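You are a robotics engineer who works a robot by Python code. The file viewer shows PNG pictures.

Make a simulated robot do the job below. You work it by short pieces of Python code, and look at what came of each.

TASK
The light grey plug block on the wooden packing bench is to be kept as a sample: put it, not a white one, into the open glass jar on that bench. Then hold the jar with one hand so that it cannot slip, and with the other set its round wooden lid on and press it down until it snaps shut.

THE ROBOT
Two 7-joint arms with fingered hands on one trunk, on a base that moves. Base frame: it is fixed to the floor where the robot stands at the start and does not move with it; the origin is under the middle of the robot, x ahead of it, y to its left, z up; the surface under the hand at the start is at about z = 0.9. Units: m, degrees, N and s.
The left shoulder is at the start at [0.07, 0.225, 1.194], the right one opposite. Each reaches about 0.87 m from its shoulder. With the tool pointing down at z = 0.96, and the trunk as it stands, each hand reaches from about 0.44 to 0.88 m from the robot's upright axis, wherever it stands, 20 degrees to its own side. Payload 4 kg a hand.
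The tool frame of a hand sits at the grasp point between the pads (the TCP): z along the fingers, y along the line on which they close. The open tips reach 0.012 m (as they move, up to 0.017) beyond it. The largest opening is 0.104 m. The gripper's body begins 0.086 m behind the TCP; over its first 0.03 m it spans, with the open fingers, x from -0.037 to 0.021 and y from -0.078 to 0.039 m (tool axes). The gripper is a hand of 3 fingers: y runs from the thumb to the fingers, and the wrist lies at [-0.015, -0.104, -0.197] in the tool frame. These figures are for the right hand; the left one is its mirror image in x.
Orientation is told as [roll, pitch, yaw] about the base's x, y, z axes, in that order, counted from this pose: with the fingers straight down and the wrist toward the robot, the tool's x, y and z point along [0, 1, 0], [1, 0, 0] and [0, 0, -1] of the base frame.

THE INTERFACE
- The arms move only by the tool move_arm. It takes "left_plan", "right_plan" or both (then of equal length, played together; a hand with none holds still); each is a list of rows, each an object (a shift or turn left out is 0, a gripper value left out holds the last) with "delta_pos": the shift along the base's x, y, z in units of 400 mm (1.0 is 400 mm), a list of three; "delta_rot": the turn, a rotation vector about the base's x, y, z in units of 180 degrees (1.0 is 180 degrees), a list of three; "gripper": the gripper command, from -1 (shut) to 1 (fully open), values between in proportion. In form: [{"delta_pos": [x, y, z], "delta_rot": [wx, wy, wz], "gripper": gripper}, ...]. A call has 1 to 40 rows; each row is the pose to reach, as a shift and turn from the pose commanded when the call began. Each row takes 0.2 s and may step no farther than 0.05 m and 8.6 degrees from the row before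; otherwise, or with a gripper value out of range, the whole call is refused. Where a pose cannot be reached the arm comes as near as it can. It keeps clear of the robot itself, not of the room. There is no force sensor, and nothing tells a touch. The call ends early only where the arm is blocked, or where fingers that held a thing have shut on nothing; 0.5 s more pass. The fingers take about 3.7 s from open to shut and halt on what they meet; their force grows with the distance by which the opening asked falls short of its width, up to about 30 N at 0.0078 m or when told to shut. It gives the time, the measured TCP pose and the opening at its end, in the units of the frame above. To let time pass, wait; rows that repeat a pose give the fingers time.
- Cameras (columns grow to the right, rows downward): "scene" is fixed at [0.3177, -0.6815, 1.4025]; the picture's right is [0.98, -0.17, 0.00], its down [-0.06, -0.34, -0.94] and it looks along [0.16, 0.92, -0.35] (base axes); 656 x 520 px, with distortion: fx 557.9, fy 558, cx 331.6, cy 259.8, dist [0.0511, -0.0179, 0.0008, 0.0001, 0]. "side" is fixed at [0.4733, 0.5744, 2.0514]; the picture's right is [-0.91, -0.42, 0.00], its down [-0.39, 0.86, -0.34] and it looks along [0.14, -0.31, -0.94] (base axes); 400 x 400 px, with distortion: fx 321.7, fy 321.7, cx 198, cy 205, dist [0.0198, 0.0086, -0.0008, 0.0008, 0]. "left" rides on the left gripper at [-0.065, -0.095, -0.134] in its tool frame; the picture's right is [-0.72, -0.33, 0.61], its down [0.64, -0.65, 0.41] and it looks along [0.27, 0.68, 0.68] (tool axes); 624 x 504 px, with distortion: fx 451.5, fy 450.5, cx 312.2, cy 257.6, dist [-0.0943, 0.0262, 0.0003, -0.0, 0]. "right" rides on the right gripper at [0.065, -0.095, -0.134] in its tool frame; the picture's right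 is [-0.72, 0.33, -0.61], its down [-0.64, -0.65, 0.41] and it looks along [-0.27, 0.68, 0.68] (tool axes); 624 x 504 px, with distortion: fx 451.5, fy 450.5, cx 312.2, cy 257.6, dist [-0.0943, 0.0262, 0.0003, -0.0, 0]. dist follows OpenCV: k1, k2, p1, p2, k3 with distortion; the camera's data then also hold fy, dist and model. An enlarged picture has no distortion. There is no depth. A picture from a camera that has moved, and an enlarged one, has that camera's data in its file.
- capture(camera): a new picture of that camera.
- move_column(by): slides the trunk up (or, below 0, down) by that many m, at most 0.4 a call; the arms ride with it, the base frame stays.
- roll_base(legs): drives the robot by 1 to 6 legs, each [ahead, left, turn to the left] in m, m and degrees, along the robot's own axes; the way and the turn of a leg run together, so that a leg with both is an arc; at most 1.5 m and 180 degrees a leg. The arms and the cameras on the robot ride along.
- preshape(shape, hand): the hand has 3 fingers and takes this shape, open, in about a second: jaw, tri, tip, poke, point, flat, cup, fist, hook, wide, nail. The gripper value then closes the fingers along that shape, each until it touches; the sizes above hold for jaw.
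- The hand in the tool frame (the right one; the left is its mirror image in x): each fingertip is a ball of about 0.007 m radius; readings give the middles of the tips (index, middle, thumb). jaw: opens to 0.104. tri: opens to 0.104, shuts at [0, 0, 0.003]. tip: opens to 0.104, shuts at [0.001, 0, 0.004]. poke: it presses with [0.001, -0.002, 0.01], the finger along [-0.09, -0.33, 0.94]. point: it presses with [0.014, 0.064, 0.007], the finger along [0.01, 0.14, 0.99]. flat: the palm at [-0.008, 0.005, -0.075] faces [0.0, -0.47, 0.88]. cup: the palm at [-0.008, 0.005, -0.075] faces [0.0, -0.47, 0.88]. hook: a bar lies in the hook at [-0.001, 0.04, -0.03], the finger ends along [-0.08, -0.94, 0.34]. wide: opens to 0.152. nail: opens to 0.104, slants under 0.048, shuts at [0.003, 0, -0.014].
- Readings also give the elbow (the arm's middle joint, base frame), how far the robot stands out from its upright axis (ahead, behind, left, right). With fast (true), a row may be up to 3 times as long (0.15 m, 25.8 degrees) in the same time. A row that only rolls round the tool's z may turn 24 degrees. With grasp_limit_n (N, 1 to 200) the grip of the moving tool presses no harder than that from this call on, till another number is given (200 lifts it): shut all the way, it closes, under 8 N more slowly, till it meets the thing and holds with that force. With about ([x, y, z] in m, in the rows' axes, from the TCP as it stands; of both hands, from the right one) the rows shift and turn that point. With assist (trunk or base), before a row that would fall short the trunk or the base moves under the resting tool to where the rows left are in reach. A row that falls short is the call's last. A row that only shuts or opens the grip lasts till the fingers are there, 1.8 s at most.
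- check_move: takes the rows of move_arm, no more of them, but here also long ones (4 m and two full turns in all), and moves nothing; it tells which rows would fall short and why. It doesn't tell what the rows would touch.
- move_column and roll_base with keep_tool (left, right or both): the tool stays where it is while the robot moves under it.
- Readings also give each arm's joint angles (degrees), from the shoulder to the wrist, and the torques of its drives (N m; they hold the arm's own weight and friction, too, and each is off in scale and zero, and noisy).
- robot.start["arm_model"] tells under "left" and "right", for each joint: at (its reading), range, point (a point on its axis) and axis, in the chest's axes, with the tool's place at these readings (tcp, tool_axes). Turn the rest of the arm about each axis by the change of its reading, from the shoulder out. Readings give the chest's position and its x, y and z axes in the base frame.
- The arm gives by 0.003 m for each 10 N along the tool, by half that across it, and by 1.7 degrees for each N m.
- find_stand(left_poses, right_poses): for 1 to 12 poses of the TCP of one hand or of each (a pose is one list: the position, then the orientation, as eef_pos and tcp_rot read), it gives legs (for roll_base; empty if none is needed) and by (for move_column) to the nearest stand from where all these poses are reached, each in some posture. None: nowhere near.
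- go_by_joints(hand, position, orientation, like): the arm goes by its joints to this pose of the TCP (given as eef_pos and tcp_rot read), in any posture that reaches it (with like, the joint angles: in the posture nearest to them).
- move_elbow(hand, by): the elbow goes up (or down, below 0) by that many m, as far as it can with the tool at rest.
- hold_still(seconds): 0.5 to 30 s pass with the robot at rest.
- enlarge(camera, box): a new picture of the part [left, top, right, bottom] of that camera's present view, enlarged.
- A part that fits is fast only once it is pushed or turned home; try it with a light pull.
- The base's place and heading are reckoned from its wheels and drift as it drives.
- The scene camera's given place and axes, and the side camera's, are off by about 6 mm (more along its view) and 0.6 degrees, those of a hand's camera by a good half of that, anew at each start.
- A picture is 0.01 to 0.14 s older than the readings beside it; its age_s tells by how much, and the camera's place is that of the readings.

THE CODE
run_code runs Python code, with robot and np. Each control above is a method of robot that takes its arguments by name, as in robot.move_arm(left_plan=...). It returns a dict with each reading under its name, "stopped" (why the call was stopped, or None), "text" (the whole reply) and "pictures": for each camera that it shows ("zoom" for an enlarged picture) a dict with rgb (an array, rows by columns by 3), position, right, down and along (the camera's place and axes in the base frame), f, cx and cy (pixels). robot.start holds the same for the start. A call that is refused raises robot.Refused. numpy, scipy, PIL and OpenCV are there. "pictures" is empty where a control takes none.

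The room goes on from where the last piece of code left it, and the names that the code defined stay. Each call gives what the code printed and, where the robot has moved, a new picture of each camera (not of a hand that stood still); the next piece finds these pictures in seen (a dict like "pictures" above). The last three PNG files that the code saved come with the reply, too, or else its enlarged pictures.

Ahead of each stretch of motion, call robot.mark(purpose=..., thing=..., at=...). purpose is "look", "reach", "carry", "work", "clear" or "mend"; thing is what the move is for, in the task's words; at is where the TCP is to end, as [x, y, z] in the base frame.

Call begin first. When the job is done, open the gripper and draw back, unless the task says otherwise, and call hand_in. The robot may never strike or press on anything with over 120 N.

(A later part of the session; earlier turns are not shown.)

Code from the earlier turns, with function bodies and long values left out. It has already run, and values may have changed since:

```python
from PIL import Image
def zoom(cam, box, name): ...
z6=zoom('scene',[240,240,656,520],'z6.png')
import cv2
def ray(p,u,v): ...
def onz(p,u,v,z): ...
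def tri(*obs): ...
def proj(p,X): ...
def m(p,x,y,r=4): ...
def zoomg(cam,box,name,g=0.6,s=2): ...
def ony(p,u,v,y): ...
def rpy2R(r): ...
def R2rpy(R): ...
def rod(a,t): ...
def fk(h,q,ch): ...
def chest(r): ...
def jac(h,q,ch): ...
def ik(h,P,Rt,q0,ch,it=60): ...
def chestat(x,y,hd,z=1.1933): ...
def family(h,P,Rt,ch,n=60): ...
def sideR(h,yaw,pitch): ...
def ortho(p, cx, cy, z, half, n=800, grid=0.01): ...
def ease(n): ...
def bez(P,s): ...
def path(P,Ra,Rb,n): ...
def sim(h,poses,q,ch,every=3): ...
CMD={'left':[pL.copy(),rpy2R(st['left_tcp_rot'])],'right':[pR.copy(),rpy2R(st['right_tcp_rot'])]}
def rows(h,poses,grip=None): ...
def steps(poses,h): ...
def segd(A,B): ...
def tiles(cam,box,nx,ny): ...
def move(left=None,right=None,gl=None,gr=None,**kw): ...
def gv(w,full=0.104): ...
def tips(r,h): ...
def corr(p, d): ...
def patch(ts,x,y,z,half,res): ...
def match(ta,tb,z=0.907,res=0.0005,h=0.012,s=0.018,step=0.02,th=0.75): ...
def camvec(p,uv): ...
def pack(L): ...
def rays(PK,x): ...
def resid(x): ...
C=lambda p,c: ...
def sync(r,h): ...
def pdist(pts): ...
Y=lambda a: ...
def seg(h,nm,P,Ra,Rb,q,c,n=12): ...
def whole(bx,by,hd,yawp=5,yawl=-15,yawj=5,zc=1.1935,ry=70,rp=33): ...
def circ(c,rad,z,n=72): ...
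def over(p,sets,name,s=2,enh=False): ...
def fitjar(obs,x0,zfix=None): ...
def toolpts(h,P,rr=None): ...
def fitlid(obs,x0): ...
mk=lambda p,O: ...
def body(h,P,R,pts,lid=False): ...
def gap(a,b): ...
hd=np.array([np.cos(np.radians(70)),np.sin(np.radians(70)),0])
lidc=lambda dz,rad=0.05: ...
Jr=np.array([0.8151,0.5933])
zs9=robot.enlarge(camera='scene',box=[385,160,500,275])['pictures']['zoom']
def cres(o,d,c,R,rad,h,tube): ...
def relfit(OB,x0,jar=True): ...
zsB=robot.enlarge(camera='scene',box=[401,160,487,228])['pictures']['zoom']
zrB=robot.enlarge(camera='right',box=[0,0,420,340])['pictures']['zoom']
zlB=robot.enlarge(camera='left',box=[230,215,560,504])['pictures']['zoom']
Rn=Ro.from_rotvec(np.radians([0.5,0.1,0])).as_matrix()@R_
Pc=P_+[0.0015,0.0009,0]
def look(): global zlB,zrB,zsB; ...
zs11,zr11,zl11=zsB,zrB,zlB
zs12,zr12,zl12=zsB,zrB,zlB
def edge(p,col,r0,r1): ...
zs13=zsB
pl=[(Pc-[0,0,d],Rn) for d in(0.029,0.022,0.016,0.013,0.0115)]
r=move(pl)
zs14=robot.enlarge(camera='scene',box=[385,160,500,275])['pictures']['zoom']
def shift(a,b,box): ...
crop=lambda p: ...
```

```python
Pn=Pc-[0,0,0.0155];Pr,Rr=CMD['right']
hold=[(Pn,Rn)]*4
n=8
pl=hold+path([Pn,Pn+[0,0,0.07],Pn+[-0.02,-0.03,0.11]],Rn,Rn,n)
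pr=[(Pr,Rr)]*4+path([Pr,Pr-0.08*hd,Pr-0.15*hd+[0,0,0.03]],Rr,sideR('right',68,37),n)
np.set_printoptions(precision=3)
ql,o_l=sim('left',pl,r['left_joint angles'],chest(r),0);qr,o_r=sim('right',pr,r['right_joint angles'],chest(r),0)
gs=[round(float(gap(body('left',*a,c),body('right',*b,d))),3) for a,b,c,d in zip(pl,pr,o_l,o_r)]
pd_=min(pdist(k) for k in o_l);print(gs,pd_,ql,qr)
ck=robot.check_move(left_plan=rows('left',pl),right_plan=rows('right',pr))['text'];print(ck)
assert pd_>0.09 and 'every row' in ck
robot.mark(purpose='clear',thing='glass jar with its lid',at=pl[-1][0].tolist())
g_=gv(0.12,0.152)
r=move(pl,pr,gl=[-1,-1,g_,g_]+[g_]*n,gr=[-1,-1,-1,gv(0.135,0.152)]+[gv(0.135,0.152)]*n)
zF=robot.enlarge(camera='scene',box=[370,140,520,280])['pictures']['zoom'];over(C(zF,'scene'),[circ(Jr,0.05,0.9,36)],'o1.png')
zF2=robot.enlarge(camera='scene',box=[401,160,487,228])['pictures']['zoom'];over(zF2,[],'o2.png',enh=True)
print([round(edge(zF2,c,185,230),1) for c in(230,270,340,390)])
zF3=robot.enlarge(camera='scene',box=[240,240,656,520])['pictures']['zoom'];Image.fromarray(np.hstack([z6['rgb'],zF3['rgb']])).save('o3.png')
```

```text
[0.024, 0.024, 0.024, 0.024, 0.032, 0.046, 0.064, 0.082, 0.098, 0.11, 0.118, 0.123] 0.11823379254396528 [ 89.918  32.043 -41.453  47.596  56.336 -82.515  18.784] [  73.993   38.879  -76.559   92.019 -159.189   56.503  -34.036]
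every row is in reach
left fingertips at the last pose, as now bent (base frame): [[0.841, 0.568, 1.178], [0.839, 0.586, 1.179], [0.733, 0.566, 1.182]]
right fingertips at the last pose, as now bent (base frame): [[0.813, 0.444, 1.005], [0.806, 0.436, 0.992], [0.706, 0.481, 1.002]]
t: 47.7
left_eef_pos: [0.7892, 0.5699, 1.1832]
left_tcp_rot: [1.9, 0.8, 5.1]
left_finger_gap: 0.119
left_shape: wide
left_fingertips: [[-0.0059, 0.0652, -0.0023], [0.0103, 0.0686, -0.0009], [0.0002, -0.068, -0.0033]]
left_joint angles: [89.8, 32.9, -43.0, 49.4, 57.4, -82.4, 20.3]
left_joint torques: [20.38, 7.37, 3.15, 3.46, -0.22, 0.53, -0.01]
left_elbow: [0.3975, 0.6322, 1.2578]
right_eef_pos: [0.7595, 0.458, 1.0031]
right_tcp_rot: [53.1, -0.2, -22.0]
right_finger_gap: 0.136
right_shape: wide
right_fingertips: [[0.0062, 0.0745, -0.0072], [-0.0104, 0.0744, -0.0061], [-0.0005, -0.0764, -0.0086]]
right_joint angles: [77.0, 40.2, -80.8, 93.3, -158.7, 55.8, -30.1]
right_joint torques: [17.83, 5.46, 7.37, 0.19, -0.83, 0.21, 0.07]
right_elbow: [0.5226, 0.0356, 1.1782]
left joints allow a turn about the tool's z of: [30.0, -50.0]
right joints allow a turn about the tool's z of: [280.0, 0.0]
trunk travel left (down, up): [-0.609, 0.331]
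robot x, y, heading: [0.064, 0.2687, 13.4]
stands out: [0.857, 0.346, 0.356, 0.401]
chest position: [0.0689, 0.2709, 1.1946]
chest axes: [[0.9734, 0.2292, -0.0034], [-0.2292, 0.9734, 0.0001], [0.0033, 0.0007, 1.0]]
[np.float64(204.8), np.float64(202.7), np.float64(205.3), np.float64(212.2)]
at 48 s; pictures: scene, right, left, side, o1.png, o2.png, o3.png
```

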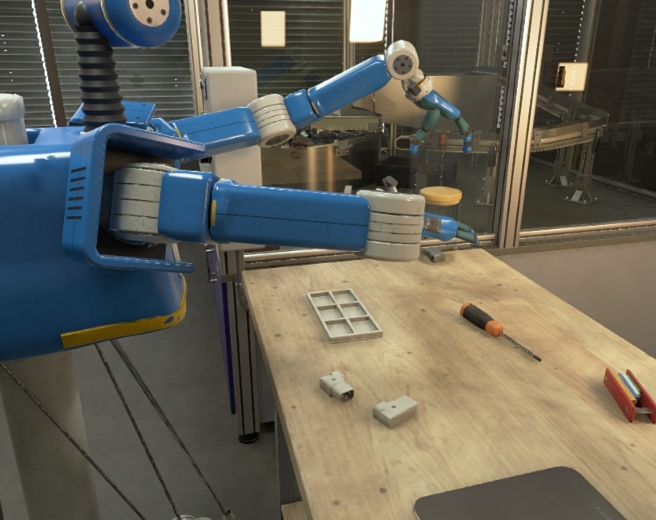

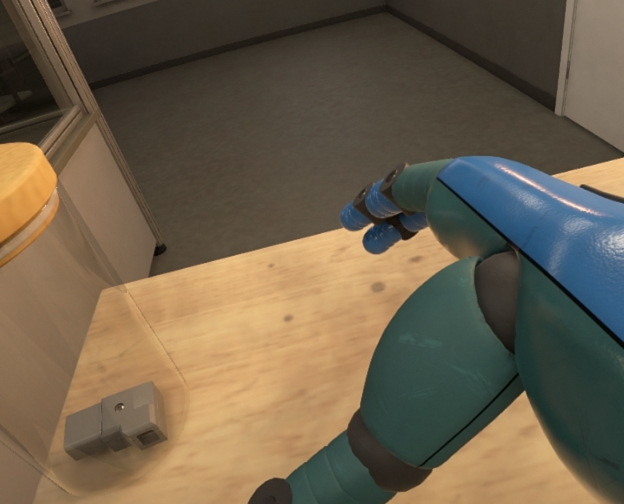

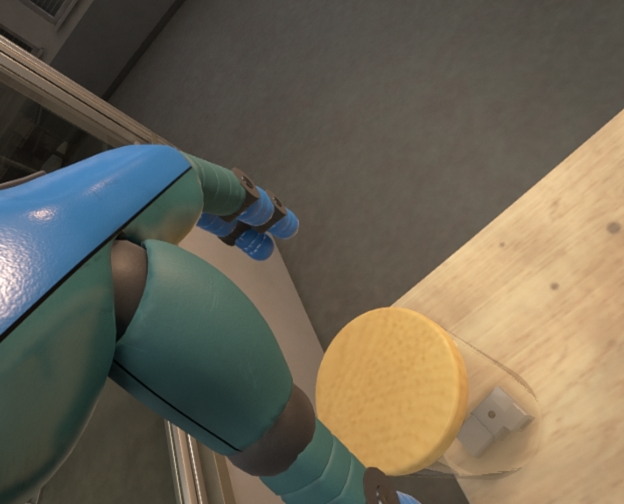

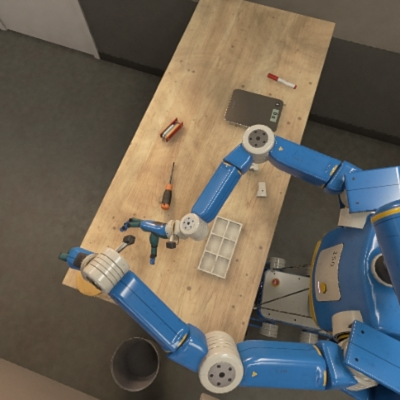

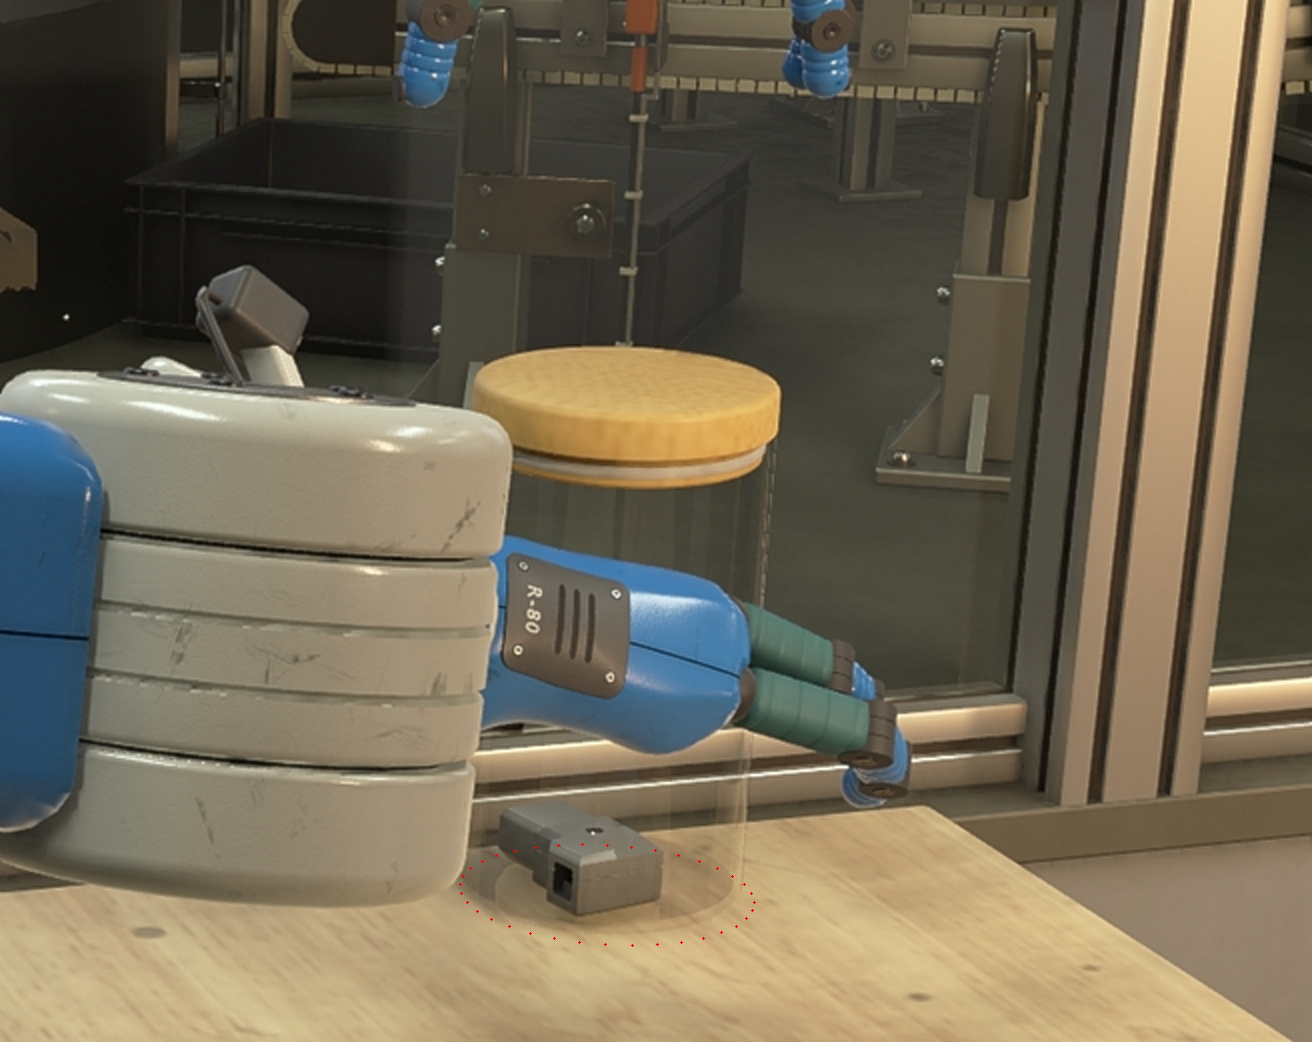

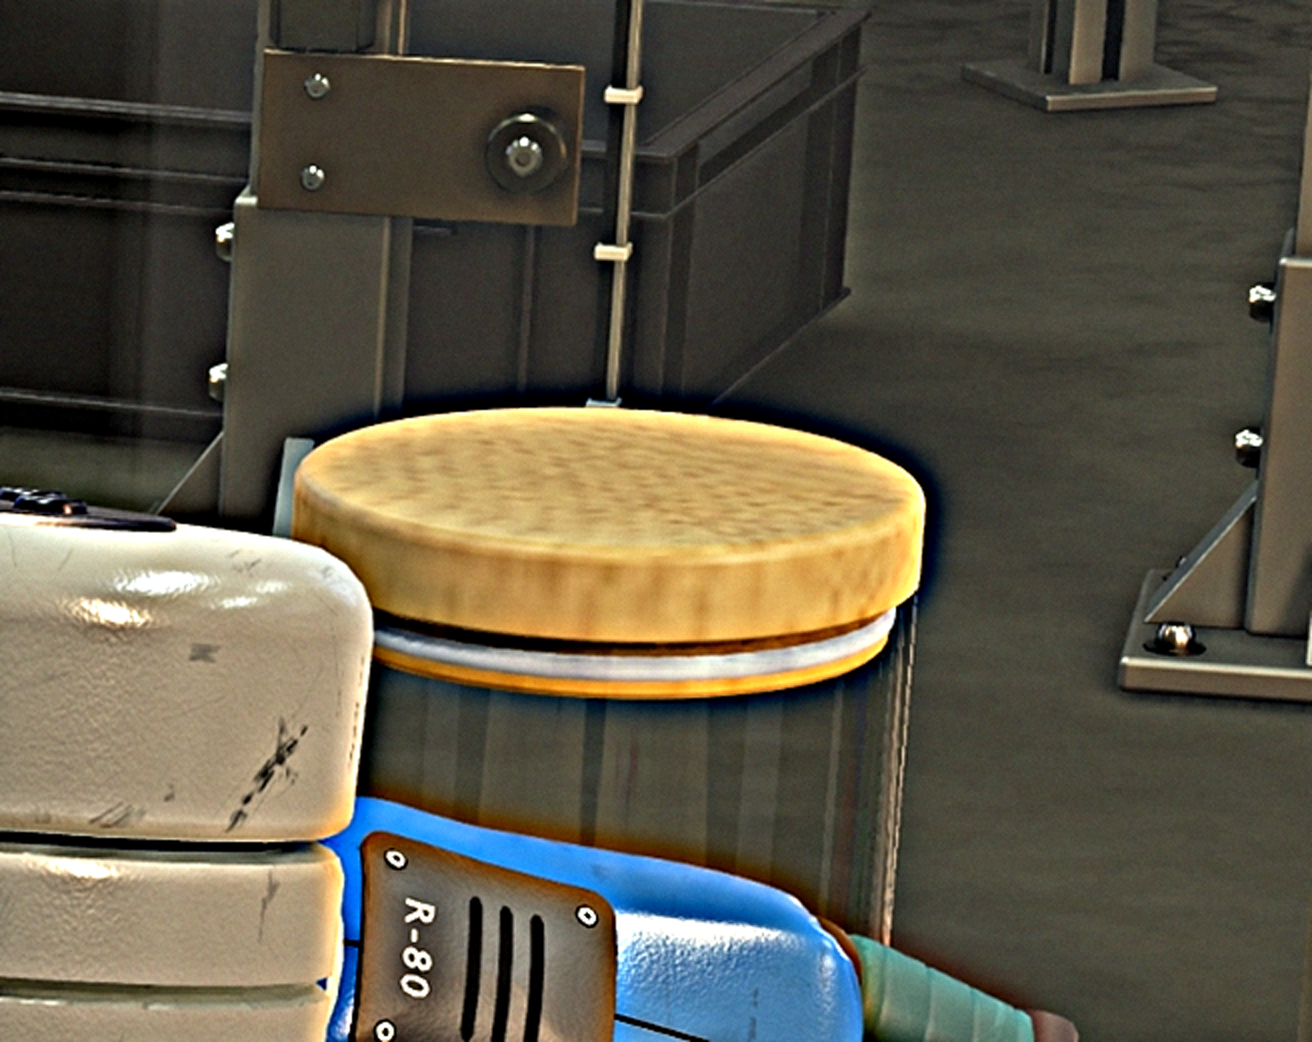

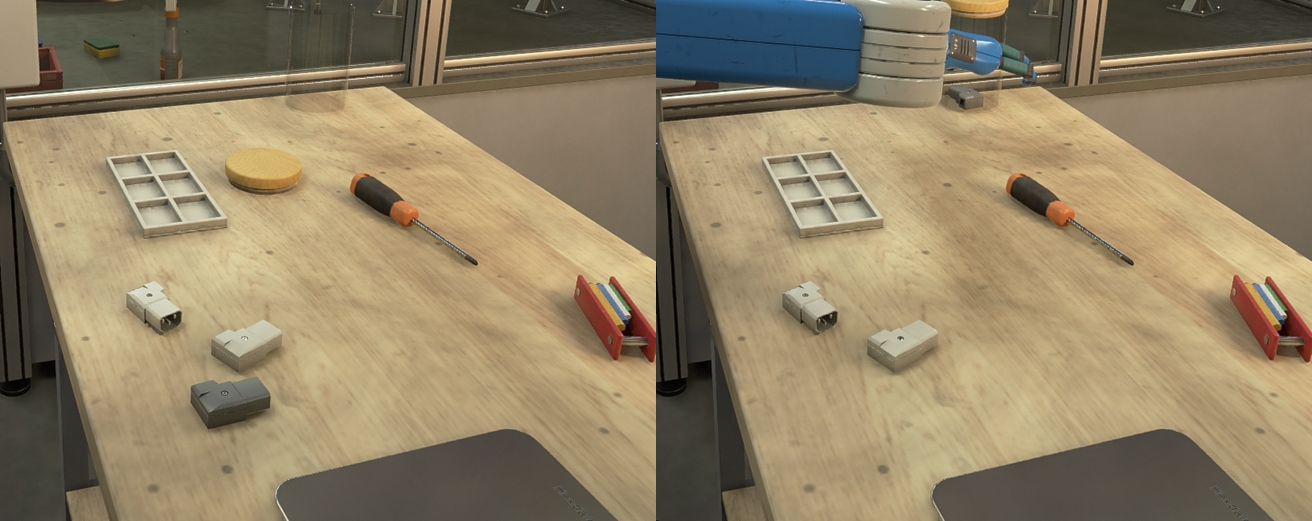

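```python
zG=robot.enlarge(camera='left',box=[400,310,530,480])['pictures']['zoom'];over(zG,[],'o1.png',enh=True)
zH=robot.enlarge(camera='right',box=[0,135,150,275])['pictures']['zoom'];over(zH,[],'o2.png',enh=True)
zs15=robot.enlarge(camera='scene',box=[385,160,500,275])['pictures']['zoom']
print('plug',shift(zs14,zs15,(272,422,340,458)),'lid',shift(zs14,zs15,(330,130,420,205)))
crop=lambda p:cv2.resize(p['rgb'][260:350,400:480],None,fx=5,fy=5,interpolation=cv2.INTER_CUBIC)
Image.fromarray(np.clip(np.hstack([crop(zs11),crop(zs13),crop(zF2)])*1.8,0,255).astype(np.uint8)).save('o3.png')
```

```text
plug (np.float64(0.75), np.float64(-0.25), np.float32(0.9563418)) lid (np.float64(1.0), np.float64(0.0), np.float32(0.9203763))
at 48 s; pictures: o1.png, o2.png, o3.png
```

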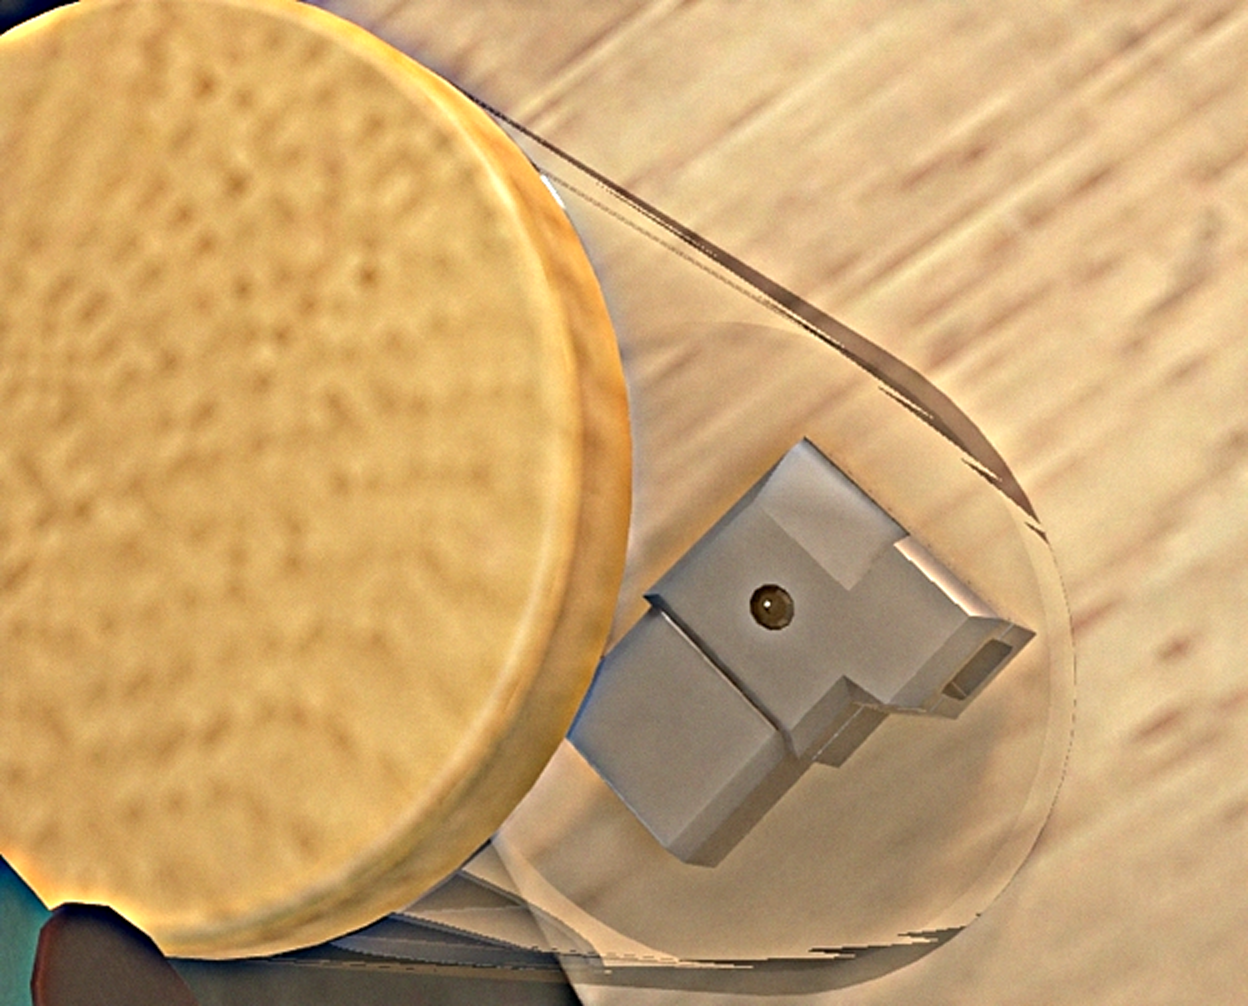

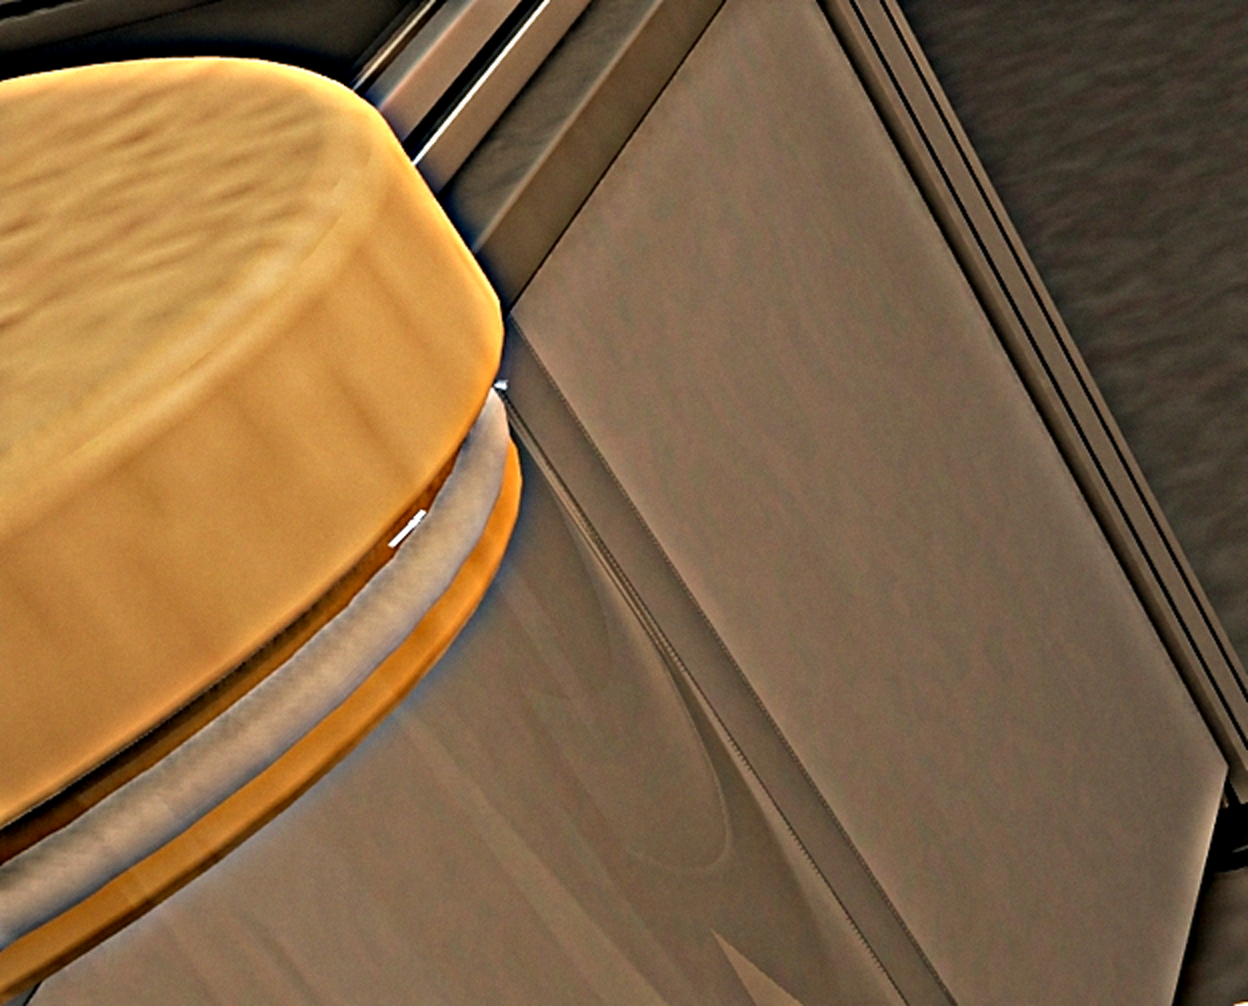

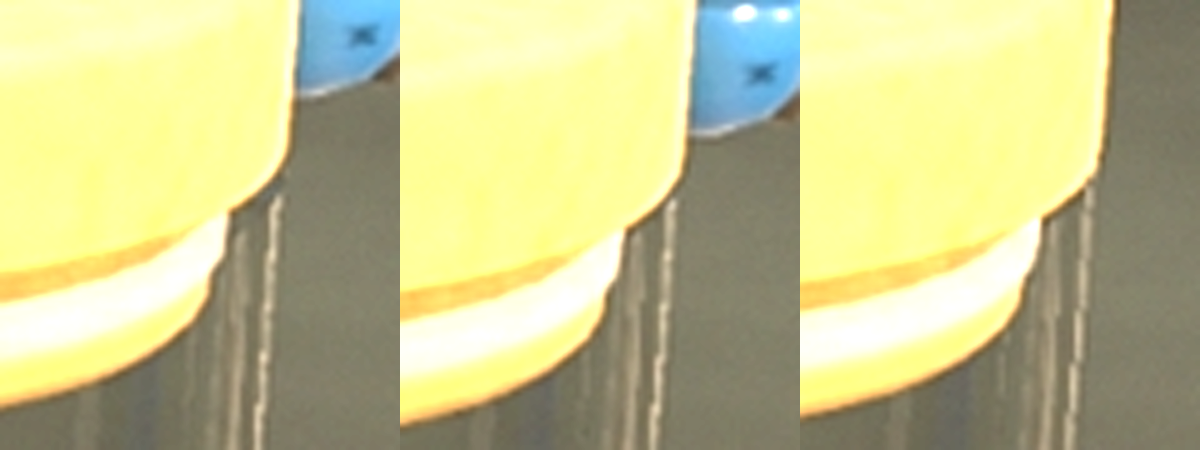

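Request:
hand_in()

```text
Handed in.
```

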